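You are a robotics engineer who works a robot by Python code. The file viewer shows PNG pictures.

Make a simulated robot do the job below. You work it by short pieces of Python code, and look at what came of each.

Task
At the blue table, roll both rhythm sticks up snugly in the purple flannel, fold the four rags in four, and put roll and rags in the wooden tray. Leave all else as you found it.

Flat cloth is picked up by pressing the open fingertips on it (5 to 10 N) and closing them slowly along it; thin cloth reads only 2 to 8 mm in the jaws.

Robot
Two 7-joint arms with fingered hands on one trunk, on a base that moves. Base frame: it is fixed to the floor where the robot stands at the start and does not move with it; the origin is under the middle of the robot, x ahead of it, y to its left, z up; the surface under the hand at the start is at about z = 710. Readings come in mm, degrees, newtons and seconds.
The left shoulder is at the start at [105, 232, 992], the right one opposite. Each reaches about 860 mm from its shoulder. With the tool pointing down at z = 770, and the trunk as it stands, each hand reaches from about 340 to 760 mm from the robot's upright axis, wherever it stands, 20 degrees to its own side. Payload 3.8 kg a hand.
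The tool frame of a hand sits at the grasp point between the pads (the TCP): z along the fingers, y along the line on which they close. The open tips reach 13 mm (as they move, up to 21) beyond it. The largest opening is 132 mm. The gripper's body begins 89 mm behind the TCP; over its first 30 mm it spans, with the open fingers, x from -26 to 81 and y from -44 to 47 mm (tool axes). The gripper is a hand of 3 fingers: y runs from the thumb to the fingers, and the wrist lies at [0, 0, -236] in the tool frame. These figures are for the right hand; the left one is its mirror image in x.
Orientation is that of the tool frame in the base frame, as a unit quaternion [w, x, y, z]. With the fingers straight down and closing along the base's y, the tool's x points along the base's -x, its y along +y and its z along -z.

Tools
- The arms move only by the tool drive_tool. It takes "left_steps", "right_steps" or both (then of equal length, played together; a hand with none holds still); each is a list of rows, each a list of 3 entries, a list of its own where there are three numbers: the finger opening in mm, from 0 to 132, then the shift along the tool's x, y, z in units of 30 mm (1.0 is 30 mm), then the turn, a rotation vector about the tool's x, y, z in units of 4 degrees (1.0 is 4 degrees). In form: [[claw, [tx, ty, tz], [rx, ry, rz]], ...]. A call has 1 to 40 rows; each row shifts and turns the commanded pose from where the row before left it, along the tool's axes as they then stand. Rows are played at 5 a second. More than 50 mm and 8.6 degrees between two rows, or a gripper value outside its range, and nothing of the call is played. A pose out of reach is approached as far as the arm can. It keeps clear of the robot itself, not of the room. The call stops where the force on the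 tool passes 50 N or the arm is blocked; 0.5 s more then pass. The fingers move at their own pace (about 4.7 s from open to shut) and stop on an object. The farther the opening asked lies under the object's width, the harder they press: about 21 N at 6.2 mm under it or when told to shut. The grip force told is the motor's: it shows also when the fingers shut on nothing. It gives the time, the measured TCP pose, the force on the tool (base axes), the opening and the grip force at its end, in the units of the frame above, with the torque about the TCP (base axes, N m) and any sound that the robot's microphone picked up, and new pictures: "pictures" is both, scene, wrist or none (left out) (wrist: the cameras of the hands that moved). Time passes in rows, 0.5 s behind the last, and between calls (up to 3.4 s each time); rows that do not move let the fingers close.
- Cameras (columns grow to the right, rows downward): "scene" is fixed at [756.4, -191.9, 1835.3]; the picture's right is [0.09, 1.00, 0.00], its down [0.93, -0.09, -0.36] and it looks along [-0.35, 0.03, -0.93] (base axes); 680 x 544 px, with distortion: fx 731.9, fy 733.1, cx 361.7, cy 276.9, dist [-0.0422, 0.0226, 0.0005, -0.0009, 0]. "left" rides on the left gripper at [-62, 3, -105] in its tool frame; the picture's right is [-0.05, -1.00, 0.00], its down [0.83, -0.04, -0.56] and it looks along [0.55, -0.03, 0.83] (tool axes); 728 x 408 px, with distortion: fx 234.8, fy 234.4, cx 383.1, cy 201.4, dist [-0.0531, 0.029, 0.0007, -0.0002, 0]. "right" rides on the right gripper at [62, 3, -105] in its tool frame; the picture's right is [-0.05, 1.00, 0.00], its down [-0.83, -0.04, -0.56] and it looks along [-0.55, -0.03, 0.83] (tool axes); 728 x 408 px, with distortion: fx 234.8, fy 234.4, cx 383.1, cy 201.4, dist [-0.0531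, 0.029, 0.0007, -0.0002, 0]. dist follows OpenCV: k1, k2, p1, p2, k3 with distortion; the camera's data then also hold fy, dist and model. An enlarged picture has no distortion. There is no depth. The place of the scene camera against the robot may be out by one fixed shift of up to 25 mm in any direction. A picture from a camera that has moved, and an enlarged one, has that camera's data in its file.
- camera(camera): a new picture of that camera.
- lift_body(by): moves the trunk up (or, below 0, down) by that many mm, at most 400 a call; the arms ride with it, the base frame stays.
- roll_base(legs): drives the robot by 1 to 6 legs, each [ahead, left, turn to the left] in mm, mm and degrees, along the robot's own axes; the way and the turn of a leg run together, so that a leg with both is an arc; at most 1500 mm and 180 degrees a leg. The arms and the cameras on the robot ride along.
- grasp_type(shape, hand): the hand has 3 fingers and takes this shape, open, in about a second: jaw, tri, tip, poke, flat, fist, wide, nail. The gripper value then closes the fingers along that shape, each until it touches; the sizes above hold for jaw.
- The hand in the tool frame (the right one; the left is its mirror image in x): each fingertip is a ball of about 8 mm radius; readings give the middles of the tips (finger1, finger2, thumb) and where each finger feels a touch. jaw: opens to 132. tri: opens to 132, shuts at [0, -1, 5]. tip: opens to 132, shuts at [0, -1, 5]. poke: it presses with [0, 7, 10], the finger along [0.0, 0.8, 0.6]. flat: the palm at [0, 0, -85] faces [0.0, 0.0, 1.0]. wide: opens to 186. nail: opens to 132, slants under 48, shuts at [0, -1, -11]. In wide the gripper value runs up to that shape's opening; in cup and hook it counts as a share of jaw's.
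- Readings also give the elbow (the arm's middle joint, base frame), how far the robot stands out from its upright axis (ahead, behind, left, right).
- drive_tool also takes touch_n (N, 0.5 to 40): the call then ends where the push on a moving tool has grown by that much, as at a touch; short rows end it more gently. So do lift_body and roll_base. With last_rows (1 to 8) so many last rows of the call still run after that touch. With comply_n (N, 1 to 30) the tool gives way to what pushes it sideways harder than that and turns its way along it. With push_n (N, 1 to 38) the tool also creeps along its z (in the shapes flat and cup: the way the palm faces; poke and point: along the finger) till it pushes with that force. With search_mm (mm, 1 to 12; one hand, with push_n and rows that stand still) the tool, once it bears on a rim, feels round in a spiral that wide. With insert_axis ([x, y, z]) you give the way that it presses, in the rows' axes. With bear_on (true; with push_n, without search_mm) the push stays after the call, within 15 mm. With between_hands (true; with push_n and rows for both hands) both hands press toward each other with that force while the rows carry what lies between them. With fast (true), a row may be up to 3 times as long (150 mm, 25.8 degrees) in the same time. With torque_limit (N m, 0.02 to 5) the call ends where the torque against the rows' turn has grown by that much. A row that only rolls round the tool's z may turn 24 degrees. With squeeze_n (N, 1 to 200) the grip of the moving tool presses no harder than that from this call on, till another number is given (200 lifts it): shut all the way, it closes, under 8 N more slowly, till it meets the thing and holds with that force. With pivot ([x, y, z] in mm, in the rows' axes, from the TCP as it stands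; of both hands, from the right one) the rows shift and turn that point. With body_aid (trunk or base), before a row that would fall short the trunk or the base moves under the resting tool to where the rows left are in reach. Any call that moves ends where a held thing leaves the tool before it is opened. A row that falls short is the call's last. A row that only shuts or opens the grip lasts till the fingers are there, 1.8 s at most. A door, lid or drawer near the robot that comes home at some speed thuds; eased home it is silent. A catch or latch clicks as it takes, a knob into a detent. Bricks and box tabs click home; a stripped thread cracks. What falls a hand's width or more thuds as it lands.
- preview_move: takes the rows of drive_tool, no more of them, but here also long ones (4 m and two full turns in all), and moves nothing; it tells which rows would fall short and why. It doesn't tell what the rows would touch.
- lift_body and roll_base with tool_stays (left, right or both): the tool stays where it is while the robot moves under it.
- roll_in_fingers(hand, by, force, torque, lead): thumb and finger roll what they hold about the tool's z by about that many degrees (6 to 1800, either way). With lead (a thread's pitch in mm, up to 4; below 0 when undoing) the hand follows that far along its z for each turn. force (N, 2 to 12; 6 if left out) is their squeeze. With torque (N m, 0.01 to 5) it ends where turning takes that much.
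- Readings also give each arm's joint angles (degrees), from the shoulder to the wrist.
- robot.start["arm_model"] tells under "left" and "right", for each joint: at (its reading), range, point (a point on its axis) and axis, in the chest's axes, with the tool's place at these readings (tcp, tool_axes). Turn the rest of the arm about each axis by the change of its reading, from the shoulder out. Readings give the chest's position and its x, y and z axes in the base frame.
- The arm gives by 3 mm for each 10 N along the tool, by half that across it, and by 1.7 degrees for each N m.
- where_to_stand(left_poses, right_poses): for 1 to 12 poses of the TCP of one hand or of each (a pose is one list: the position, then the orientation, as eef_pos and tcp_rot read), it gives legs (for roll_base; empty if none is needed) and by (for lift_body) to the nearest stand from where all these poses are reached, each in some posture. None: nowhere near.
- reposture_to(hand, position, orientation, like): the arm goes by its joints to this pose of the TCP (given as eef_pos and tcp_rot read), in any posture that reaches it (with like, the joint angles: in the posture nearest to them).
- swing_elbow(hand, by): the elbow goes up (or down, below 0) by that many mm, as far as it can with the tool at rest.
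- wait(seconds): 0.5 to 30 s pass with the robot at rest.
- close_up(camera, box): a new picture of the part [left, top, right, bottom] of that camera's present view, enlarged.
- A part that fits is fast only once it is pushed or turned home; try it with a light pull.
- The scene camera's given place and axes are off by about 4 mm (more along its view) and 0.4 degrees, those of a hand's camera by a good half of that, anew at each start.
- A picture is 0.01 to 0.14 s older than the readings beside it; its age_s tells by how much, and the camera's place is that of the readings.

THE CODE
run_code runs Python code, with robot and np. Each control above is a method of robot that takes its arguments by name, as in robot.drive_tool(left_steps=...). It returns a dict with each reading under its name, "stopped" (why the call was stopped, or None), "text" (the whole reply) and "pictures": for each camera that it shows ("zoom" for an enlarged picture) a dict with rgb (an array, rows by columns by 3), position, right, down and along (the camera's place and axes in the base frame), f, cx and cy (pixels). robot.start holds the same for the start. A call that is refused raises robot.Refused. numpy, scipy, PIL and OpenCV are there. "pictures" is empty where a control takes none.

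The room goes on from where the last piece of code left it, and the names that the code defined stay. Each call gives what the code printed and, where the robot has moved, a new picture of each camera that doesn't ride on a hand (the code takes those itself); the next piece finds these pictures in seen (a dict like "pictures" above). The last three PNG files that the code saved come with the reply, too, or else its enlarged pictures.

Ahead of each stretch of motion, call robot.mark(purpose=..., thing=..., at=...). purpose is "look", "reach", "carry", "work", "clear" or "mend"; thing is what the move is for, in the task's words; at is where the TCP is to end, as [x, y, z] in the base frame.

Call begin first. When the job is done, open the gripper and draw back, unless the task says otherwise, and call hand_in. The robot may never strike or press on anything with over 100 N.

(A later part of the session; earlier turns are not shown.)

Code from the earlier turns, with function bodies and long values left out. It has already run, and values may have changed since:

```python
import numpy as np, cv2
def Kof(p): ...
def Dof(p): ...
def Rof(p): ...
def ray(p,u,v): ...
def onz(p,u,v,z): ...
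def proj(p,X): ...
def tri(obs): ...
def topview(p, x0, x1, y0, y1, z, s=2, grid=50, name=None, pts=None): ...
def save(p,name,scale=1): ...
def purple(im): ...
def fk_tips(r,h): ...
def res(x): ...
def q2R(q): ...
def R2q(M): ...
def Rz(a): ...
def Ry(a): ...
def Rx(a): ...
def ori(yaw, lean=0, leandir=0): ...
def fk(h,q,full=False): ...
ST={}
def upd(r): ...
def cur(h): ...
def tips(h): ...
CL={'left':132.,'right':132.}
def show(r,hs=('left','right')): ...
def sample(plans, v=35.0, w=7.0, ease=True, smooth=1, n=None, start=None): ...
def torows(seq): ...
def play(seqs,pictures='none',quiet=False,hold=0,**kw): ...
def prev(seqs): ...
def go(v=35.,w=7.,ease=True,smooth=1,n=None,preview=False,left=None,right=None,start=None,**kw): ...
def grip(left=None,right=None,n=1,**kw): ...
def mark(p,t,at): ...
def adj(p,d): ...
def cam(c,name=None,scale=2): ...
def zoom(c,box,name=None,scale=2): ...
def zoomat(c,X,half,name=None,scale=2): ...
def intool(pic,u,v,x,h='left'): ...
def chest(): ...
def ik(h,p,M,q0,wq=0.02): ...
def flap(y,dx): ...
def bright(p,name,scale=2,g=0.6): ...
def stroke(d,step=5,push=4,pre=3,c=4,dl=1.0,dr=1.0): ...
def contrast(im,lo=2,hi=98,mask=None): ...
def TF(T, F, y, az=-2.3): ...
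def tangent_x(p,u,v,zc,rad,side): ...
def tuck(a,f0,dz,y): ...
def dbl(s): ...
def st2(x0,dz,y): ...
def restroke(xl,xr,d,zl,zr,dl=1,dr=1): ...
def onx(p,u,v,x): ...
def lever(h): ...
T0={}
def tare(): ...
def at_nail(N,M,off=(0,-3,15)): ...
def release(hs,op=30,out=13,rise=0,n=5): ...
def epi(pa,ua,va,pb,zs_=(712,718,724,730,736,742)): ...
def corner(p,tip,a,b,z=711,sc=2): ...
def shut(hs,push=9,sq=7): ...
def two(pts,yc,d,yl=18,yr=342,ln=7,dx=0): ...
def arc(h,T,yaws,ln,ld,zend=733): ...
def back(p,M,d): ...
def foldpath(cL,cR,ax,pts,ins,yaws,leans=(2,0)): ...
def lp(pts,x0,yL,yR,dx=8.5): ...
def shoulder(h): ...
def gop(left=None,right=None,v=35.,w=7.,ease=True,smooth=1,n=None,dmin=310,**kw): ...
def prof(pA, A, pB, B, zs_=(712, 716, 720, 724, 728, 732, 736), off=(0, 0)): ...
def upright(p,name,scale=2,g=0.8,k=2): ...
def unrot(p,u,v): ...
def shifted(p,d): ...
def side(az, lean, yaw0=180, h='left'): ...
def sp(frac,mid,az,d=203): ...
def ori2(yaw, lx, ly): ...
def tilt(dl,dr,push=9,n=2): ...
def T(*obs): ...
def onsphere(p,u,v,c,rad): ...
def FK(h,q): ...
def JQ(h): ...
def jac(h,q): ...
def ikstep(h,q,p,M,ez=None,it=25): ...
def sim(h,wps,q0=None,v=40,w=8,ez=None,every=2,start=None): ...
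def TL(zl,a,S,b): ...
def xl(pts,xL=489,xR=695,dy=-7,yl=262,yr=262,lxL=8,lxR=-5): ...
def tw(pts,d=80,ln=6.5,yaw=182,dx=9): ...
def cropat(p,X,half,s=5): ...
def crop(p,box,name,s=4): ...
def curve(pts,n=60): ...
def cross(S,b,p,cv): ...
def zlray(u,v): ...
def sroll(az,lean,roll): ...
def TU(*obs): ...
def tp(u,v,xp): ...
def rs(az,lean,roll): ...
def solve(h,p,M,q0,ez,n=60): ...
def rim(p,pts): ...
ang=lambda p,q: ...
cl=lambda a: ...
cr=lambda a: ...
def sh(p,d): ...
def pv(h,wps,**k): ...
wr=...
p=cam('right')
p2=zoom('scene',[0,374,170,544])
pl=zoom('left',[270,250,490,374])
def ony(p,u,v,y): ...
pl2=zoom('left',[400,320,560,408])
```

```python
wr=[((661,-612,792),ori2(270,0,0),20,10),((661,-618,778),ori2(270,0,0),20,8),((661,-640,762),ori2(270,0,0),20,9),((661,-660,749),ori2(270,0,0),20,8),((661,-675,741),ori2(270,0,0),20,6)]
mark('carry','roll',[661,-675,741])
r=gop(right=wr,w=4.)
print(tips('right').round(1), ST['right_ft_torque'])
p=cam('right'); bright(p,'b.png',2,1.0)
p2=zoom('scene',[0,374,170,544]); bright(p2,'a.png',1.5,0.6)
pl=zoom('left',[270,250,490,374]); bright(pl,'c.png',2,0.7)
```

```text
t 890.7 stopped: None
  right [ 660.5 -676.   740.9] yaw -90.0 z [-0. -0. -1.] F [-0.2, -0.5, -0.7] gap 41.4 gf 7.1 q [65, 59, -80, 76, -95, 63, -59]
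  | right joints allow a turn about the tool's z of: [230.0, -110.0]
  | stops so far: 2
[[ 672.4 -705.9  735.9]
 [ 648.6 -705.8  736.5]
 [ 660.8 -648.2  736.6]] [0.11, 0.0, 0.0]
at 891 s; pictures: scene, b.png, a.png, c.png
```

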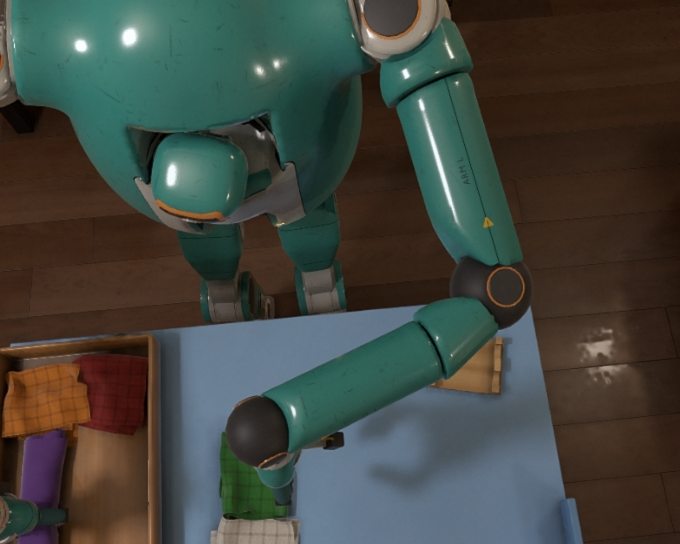

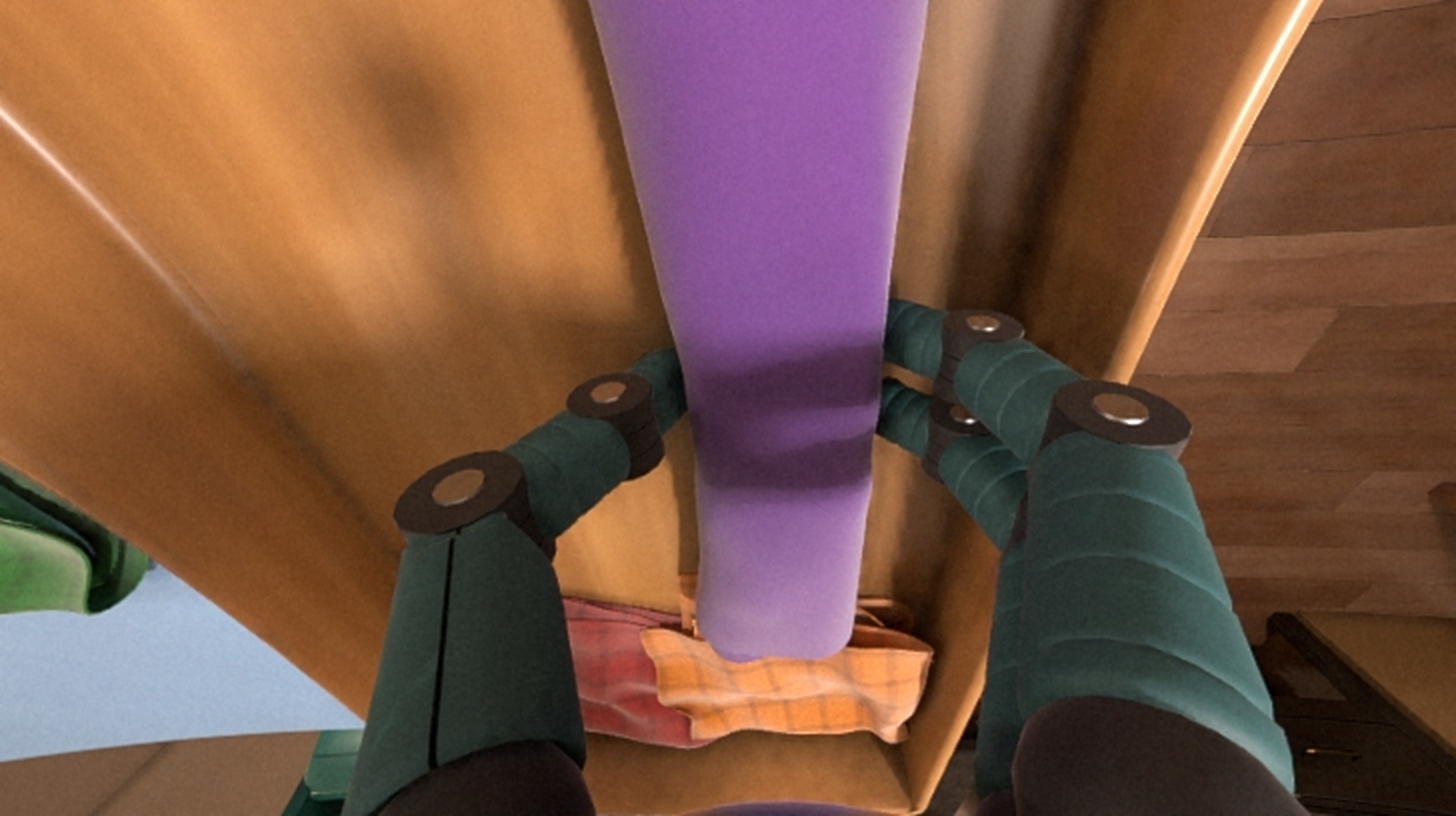

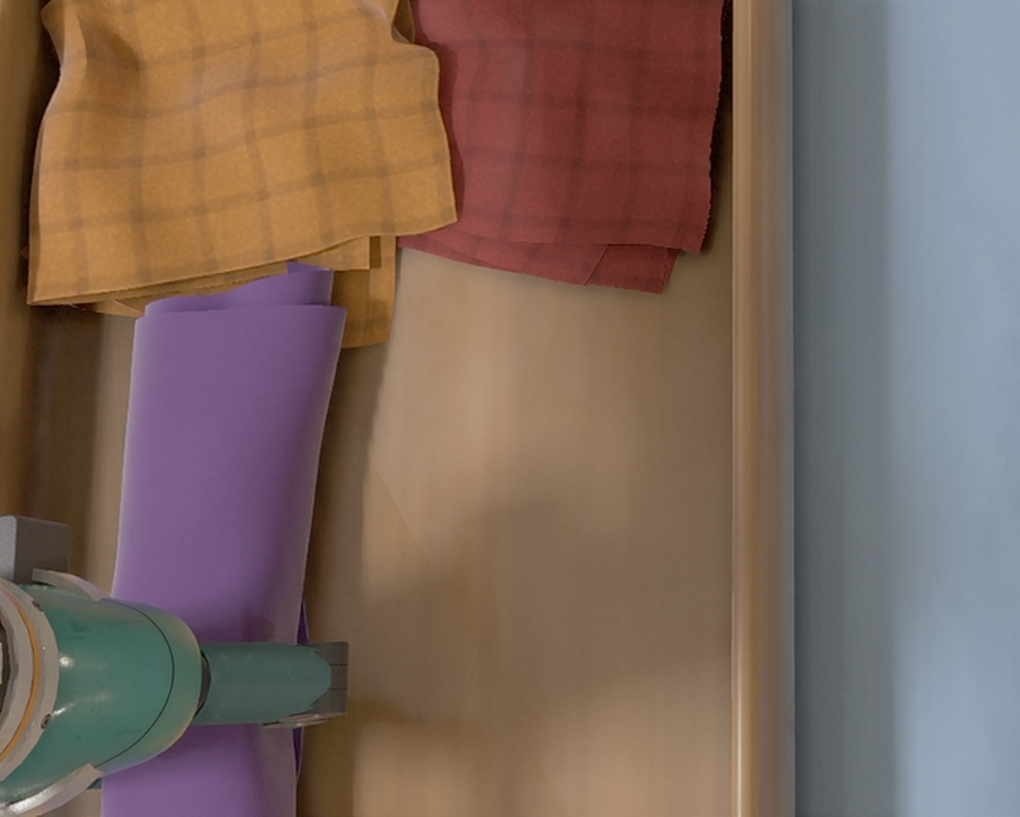

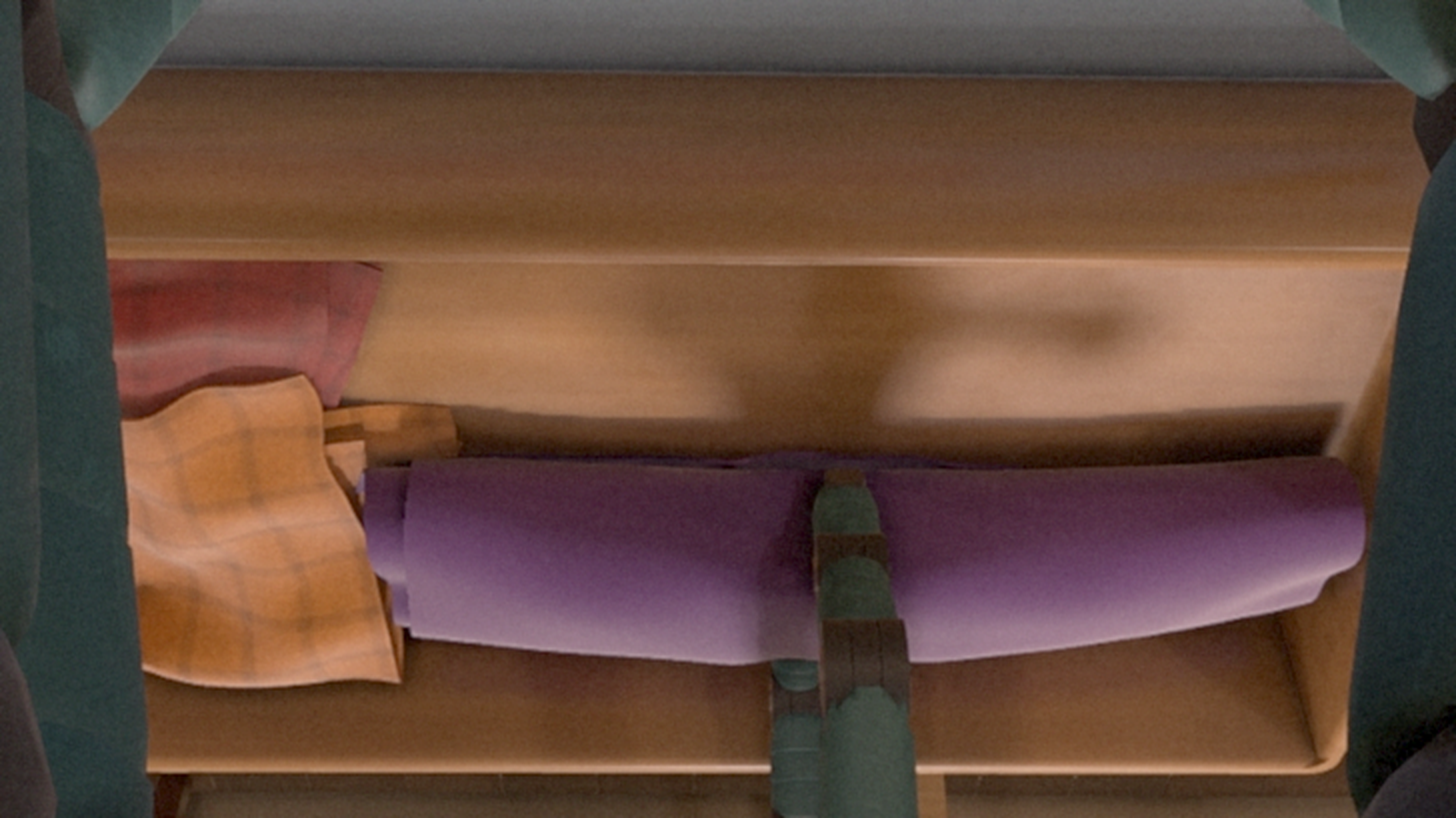

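```python
mark('carry','roll',[660.5,-678,733])
r=gop(right=[((660.5,-678,730),ori2(270,0,0),20,2.5)],touch_n=2.0)
print(tips('right').round(1), ST['right_ft_torque'])
p=cam('right'); bright(p,'b.png',2,1.0)
pl=zoom('left',[270,250,490,374]); bright(pl,'c.png',2,0.7)
```

```text
t 892.3 stopped: stopped in row 6 (right hand): the force on the tool changed by as much as was asked; the commanded pose now lies on the row's line, as far along as the tool got
  right [ 661.1 -677.1  735.1] yaw -90.0 z [-0. -0. -1.] F [-0.1, -0.5, 0.6] gap 41.4 gf 7.3 q [65, 59, -80, 75, -95, 63, -59]
  | right joints allow a turn about the tool's z of: [230.0, -110.0]
  | stops so far: 2
  | stopped in row 6 (right hand): the force on the tool changed by as much as was asked; the commanded pose now lies on the row's line, as far along as the tool got
  err right [0.6 0.9 5.1] 0.3
[[ 673.  -707.   730.2]
 [ 649.2 -706.9  730.8]
 [ 661.4 -649.3  730.8]] [0.09, -0.01, 0.0]
at 892 s; pictures: scene, b.png, c.png
```

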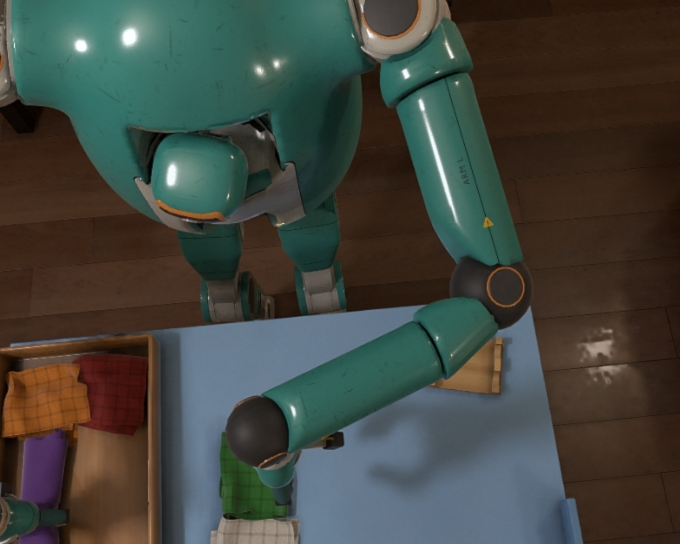

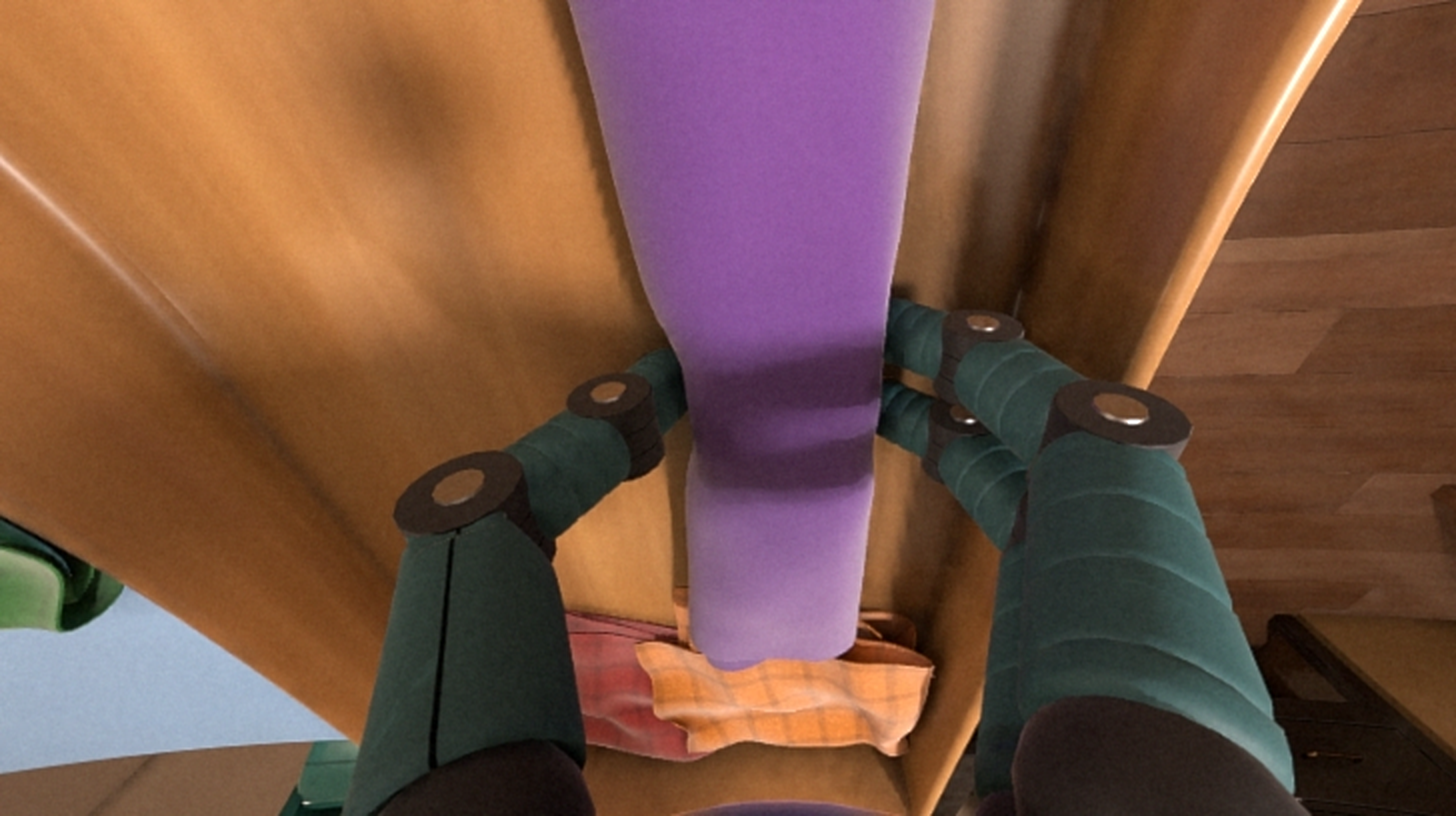

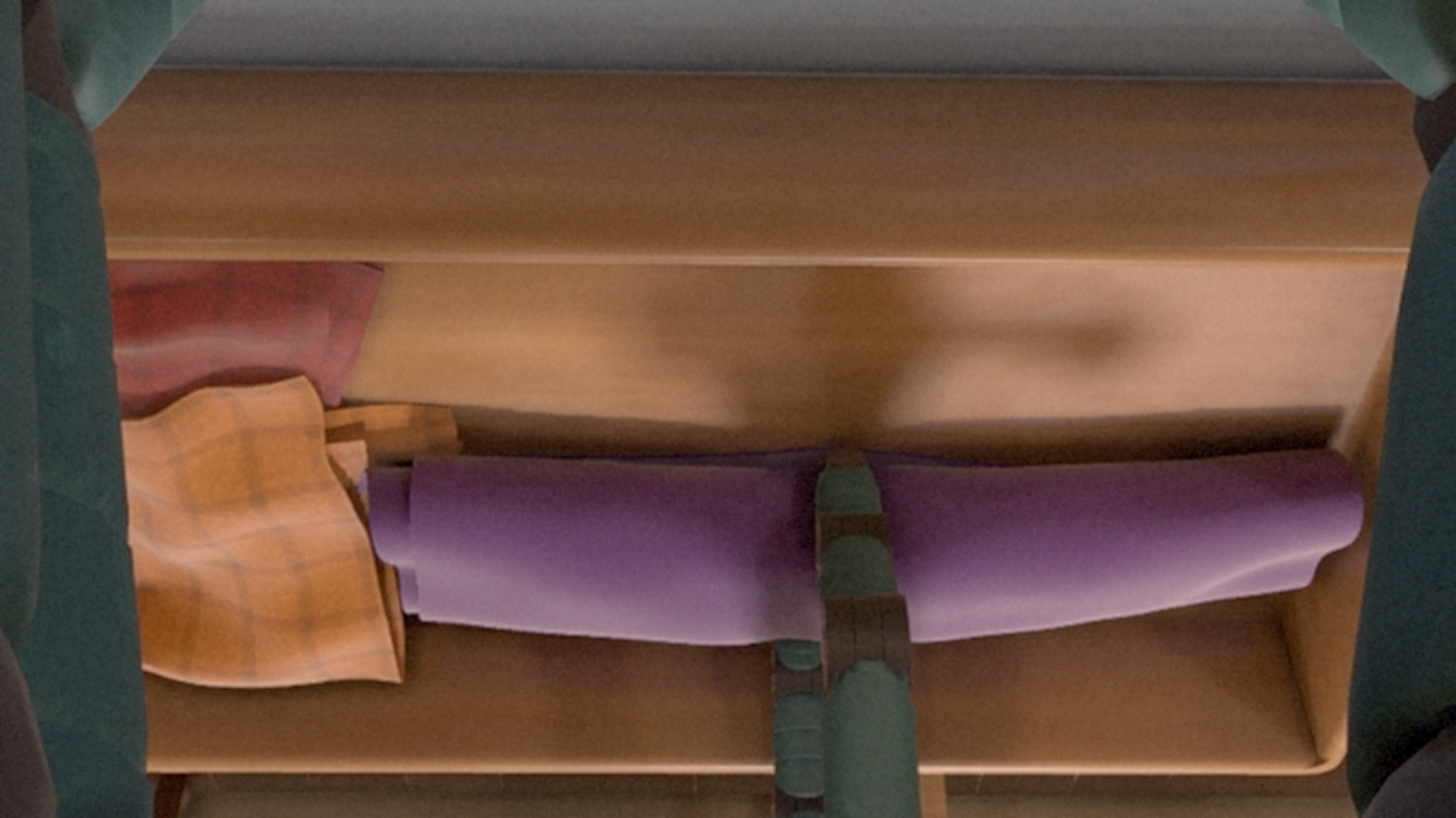

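```python
mark('clear','roll',[661,-672,800])
rows=[[o,[0,0,0],[0,0,0]] for o in (46,52,57,60)]
r=upd(robot.drive_tool(right_steps=rows)); CL['right']=60.
show(r,['right'])
r=gop(right=[((661,-676,760),ori2(270,0,0),60,10),((665,-668,800),ori2(268,0,0),60,20)])
p=cam('right'); bright(p,'b.png',2,1.0)
p2=zoom('scene',[0,374,170,544]); bright(p2,'a.png',1.5,0.6)
pl=zoom('left',[270,250,490,374]); bright(pl,'c.png',2,0.7)
```

```text
t 894.2 stopped: None
  right [ 661.1 -677.2  735.1] yaw -90.0 z [-0. -0. -1.] F [-0.1, -0.5, 0.4] gap 59.4 gf 0.0 q [65, 59, -80, 75, -95, 63, -59]
  | left_mean force: [0.09, -0.24, 0.17]
  | right_mean force: [-0.01, -0.54, 0.66]
  | right joints allow a turn about the tool's z of: [230.0, -110.0]
  | stops so far: 2
t 895.7 stopped: None
  right [ 663.6 -667.3  799.5] yaw -91.8 z [ 0.  0. -1.] F [-0.1, -0.7, 0.3] gap 59.8 gf 0.1 q [69, 64, -78, 83, -94, 69, -54]
  | right joints allow a turn about the tool's z of: [220.0, -110.0]
  | stops so far: 2
  err right [-1.4  0.7 -0.5] 0.4
at 896 s; pictures: scene, b.png, a.png, c.png
```

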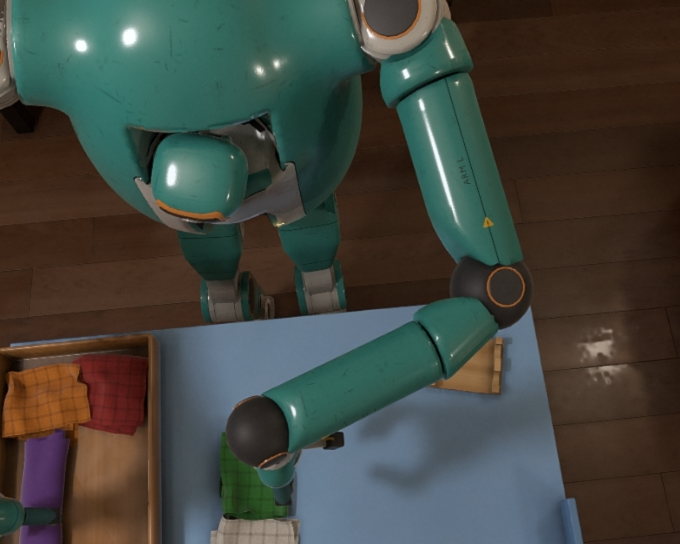

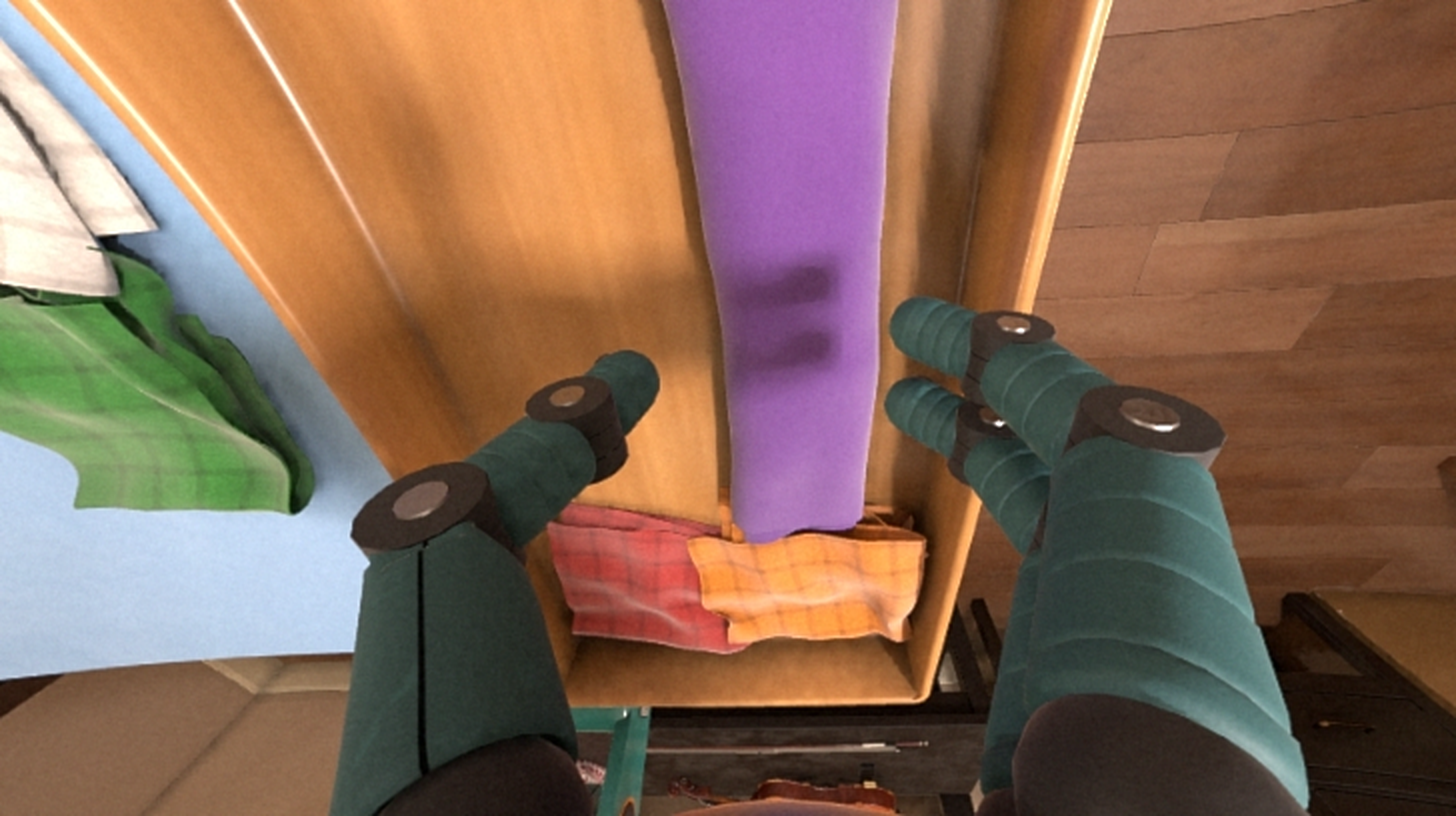

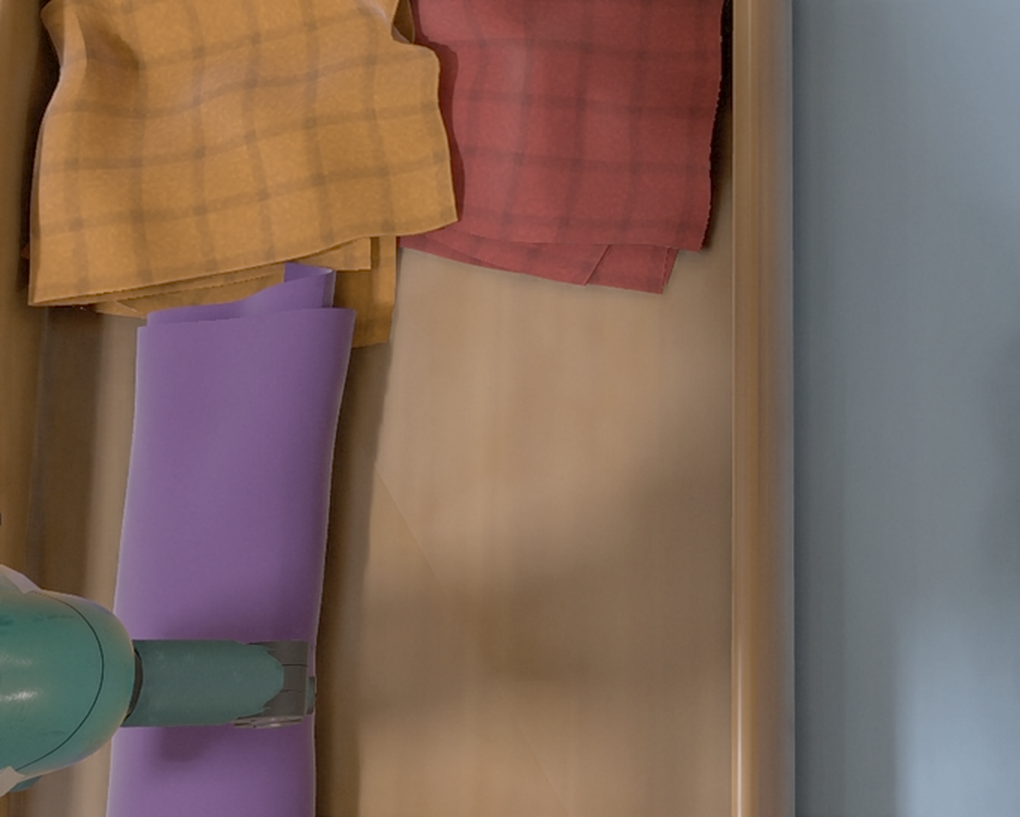

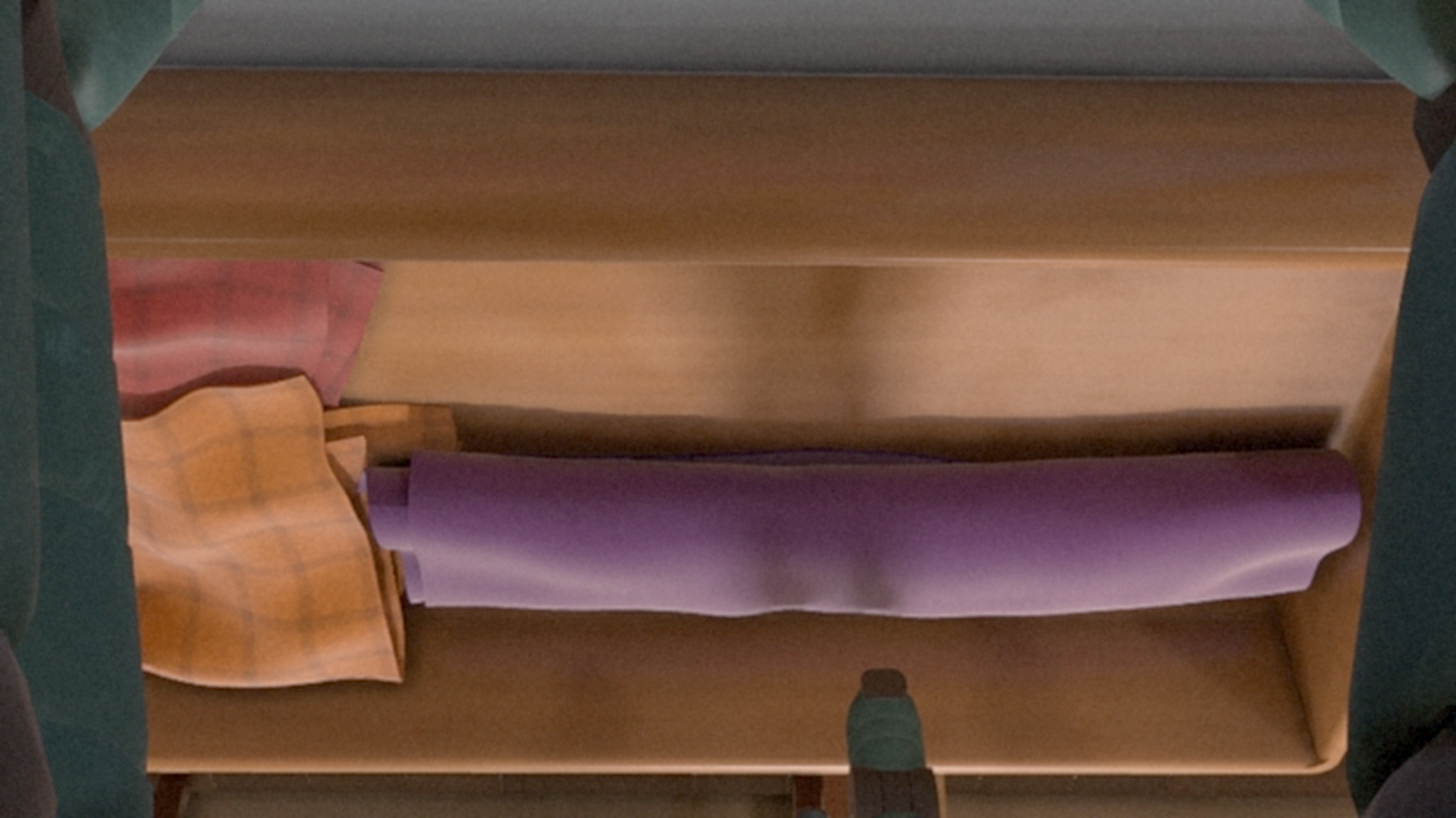

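```python
mark('reach','green and white rags',[664,-667,800])
r=upd(robot.lift_body(by=-120,tool_stays='both')); show(r,['left','right'])
print(shoulder('left').round(),shoulder('right').round(),ST['left_elbow'],ST['right_elbow'])
print({k:ST[k] for k in ST if 'chest' in k})
```

```text
t 898.2 stopped: None
  left [ 619.6 -290.3  850.8] yaw 178.1 z [ 0. -0. -1.] F [0.1, -0.3, 0.4] gap 33.4 gf 0.0 q [95, 38, -47, 108, 79, -113, -98]
  right [ 664.2 -667.9  800.8] yaw -91.9 z [ 0.01  0.01 -1.  ] F [-0.1, -0.6, 0.6] gap 59.8 gf 0.1 q [90, 87, -64, 106, -88, 82, -46]
  | stops so far: 2
[ 218.  -91. 1063.] [ 219. -573. 1062.] [559.9, -19.0, 975.1] [424.0, -844.9, 1077.1]
{'chest position': [211.2, -332.0, 1057.9], 'chest axes': [[0.8802, 0.0016, -0.4745], [-0.0018, 1.0, 0.0001], [0.4745, 0.0008, 0.8802]]}
at 898 s; pictures: scene
```

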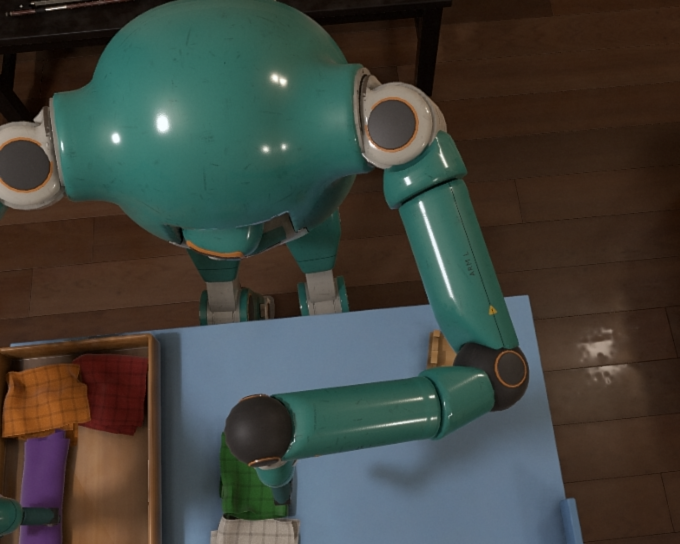

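```python
L=[((576,-338,770),ori2(180,0,0),32,40),((576,-338,724),ori2(180,0,0),32,40),((615,-338,795),ori2(180,12,0),0,40),((655,-338,885),ori2(180,22,0),0,40),((632,-562,885),ori2(180,22,0),0,40),((632,-562,836),ori2(180,22,0),0,40),((590,-562,820),ori2(180,25,0),0,40),((555,-562,741),ori2(180,15,0),0,40)]
print('left'); q=sim('left',L,every=2)
for yw in (180,360):
    R=[((720,-520,820),ori2((yw+268)/2,0,0),40,40),((775,-350,770),ori2(yw,0,0),32,40),((775,-350,724),ori2(yw,0,0),32,40),((745,-350,795),ori2(yw,-12,0),0,40),((705,-350,885),ori2(yw,-22,0),0,40),((685,-578,885),ori2(yw,-22,0),0,40),((685,-578,836),ori2(yw,-22,0),0,40),((722,-578,820),ori2(yw,-22,0),0,40),((752,-578,741),ori2(yw,-13,0),0,40)]
    print('right',yw); q=sim('right',R,every=3)
```

```text
left
0 [  95   38  -47  108   79 -113  -98] elbow [560. -19. 975.] margin 1 j 6
2 [  91   34  -51  110   74 -110  -93] elbow [555. -36. 947.] margin 4 j 6
4 [  87   30  -57  108   67 -106  -92] elbow [544. -48. 917.] margin 9 j 6
6 [  91   31  -57  112   62 -107  -90] elbow [553. -49. 937.] margin 8 j 6
8 [  98   33  -54  113   62 -110  -90] elbow [568. -54. 980.] margin 4 j 6
10 [ 105   27  -55  107   60 -112  -90] elbow [ 576.  -94. 1006.] margin 3 j 6
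12 [ 110   15  -58   94   58 -110  -89] elbow [ 570. -167. 1017.] margin 5 j 6
14 [ 116    3  -59   78   56 -106  -90] elbow [ 548. -238. 1032.] margin 9 j 6
16 [ 115   -3  -63   70   54 -101  -90] elbow [ 530. -267. 1018.] margin 13 j 6
18 [ 109   -5  -68   77   50 -101  -82] elbow [ 522. -266.  982.] margin 13 j 6
20 [103  -6 -70  74  52 -98 -83] elbow [ 512. -264.  952.] margin 16 j 2
right 180
0 [ 90  87 -64 106 -88  82 -46] elbow [ 424. -845. 1077.] margin 33 j 6
3 [ 95  76 -65 103 -90  87 -19] elbow [ 473. -809. 1062.] margin 28 j 6
6 [101  62 -66  95 -91  91  11] elbow [ 526. -749. 1051.] margin 24 j 6
9 [105  46 -69  81 -95  90  37] elbow [ 565. -667. 1032.] margin 24 j 6
12 [106  30 -71  63 -99  87  55] elbow [ 578. -581. 1011.] margin 28 j 6
15 [110  27 -68  54 -88  99  51] elbow [ 581. -559. 1031.] margin 15 j 6
18 [113  34 -63  60 -79 112  55] elbow [ 582. -589. 1060.] margin 2 j 6
21 [107  51 -61  75 -77 114  52] elbow [ 558. -690. 1058.] margin 1 j 6
24 [101  60 -60  77 -79 112  43] elbow [ 531. -741. 1047.] margin 3 j 6
27 [ 97  54 -64  66 -89 100  34] elbow [ 541. -717. 1011.] margin 15 j 6
28 [ 95  53 -64  65 -92  96  33] elbow [ 541. -714. 1001.] margin 19 j 6
right 360
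0 [ 90  87 -64 106 -88  82 -46] elbow [ 424. -845. 1077.] margin 33 j 6
3 [ 95  77 -65 103 -90  86 -58] elbow [ 470. -812. 1062.] margin 28 j 6
6 [101  64 -66  96 -91  90 -76] elbow [ 520. -757. 1052.] margin 24 j 6
9 [105  49 -69  84 -94  90 -96] elbow [ 560. -682. 1037.] margin 24 j 6
12 [ 107   33  -72   66  -97   87 -121] elbow [ 579. -594. 1022.] margin 27 j 6
15 [ 109   28  -71   56  -91   93 -129] elbow [ 580. -563. 1023.] margin 21 j 6
18 [ 115   30  -66   55  -78  110 -126] elbow [ 582. -565. 1063.] margin 5 j 6
21 [ 110   47  -63   72  -76  112 -127] elbow [ 567. -664. 1063.] margin 2 j 6
24 [ 104   61  -62   79  -76  113 -135] elbow [ 532. -740. 1062.] margin 2 j 6
27 [ 100   55  -65   66  -85  104 -145] elbow [ 543. -717. 1027.] margin 10 j 6
29 [  96   53  -66   65  -90   95 -147] elbow [ 541. -714. 1006.] margin 19 j 6
at 898 s; pictures: none, as the robot has not moved
```

```python
z=zoom('right',[0,20,170,270]); bright(z,'a.png',2,0.9)
pl=zoom('left',[310,100,580,252]); bright(pl,'c.png',2,0.8)
pf=cam('left'); topview(pf,520,840,-450,-240,725,4,20,'b.png')
```

```text
at 898 s; pictures: a.png, c.png, b.png
```

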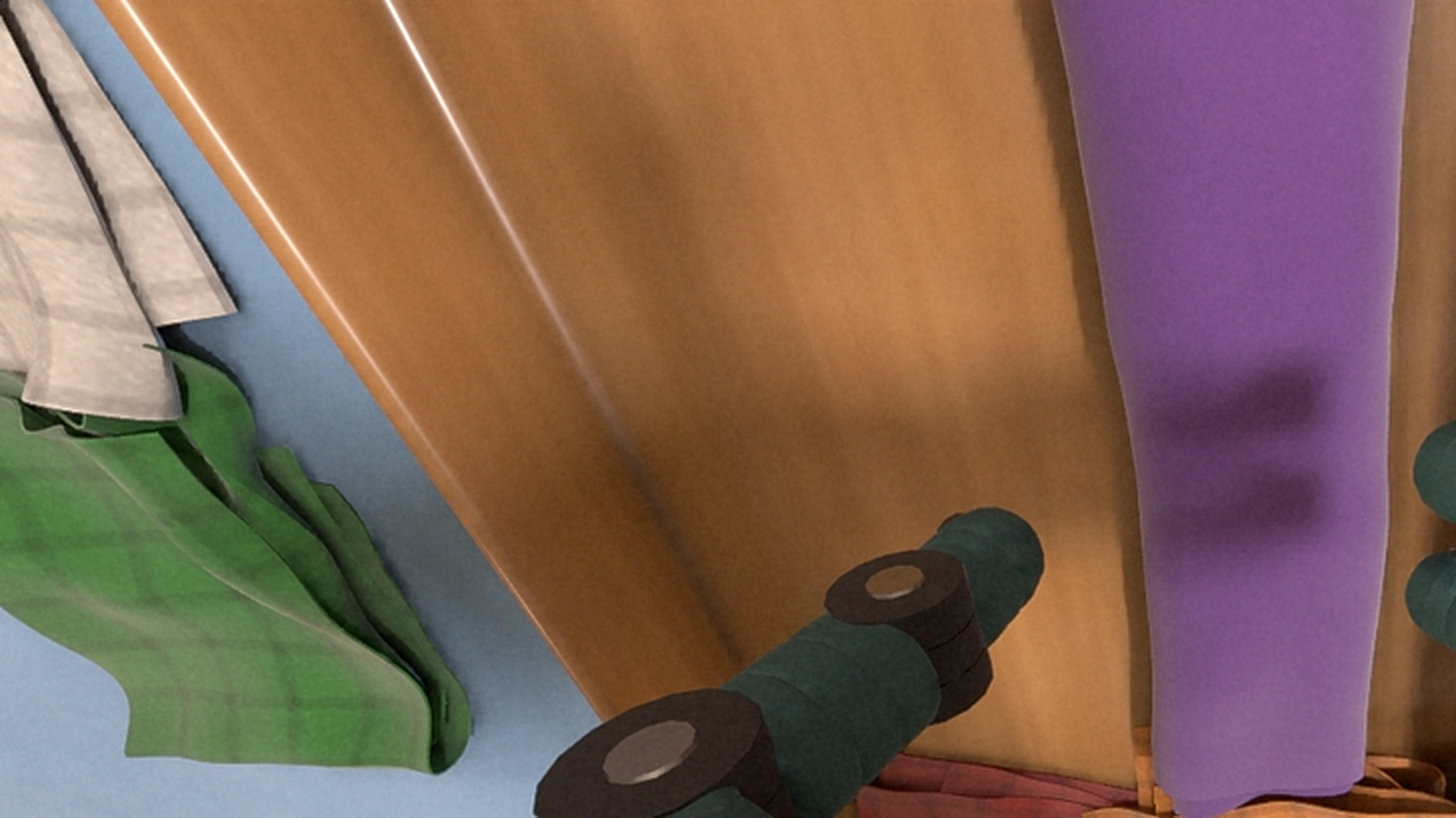

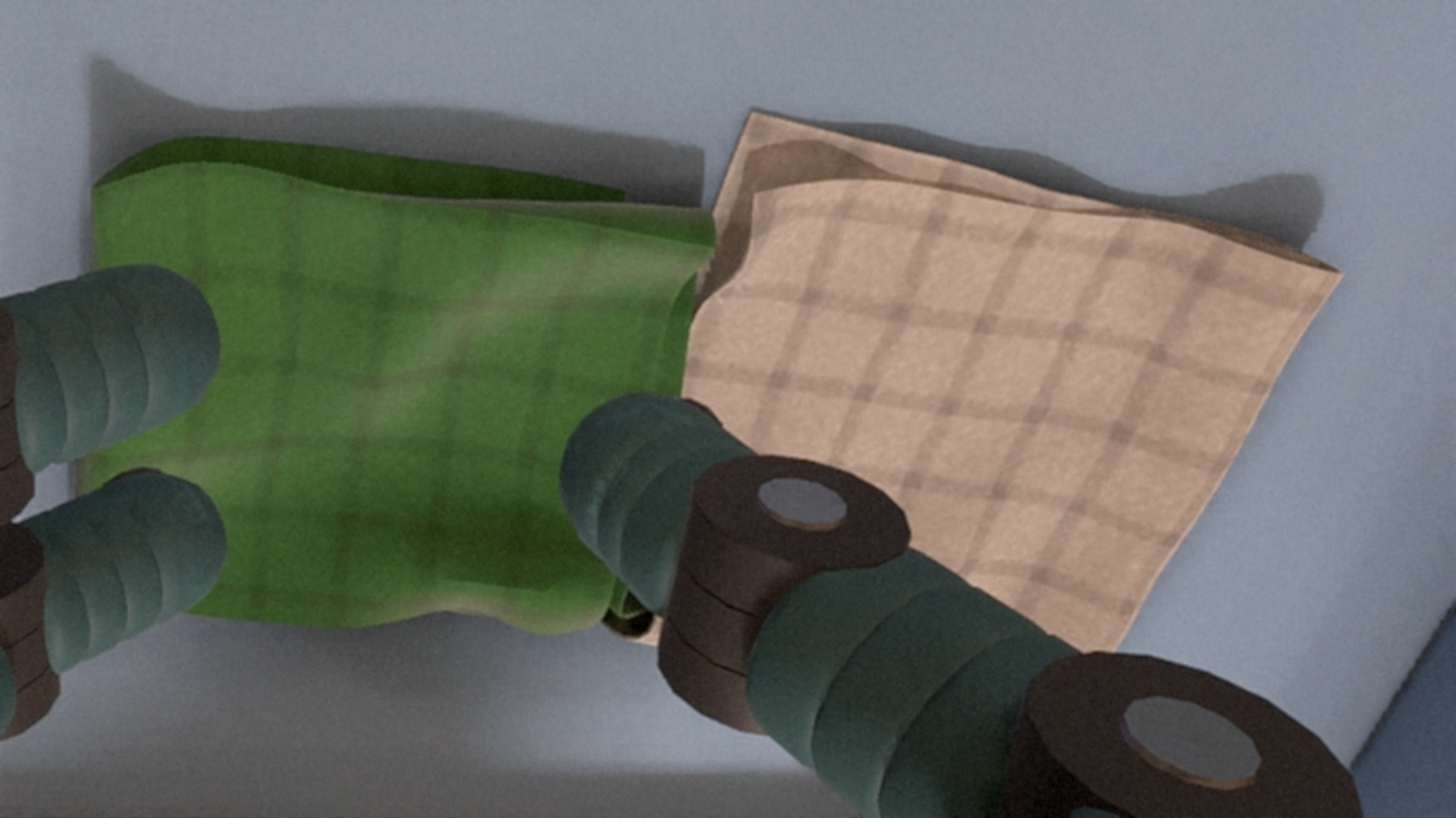

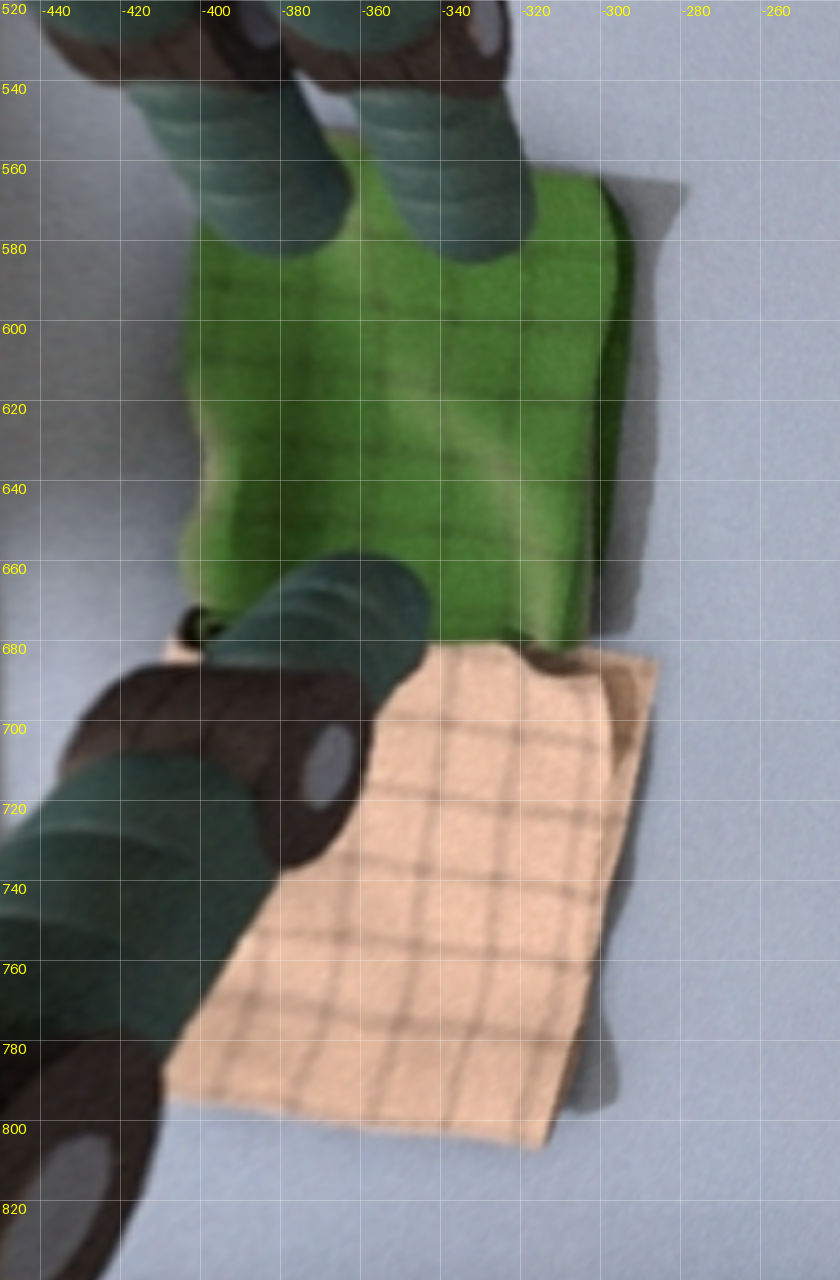

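```python
wl=[((603,-310,822),ori2(177,0,0),33,40),((583,-333,790),ori2(175,0,0),32,40),((576,-340,772),ori2(175,0,0),32,25)]
wr=[((715,-530,820),ori2(305,0,0),45,42),((765,-390,800),ori2(348,0,0),34,40),((772,-357,775),ori2(354,0,0),32,22)]
mark('reach','green and white rags',[772,-357,775])
r=gop(left=wl,right=wr)
pl=cam('left'); bright(pl,'a.png',2,0.8)
pr=cam('right'); bright(pr,'b.png',2,1.0)
print(tips('left').round(),tips('right').round())
```

```text
t 901.5 stopped: None
  left [ 576.  -340.9  770.4] yaw 175.4 z [-0.  0. -1.] F [0.1, -0.2, 0.4] gap 31.8 gf 0.0 q [99, 35, -68, 110, 78, -96, -91]
  right [ 771.7 -356.3  772.4] yaw -6.2 z [-0.   -0.01 -1.  ] F [0.2, -0.5, 0.4] gap 31.3 gf 0.0 q [108, 31, -72, 63, -96, 88, -119]
  | left joints allow a turn about the tool's z of: [80.0, -270.0]
  | right joints allow a turn about the tool's z of: [290.0, -50.0]
  | stops so far: 2
  err left [ 0.  -0.9 -1.6] 0.4
  err right [-0.3  0.7 -2.6] 0.5
[[ 553. -327.  765.]
 [ 552. -351.  766.]
 [ 601. -343.  766.]] [[ 797. -346.  766.]
 [ 795. -371.  767.]
 [ 747. -354.  769.]]
at 902 s; pictures: scene, a.png, b.png
```

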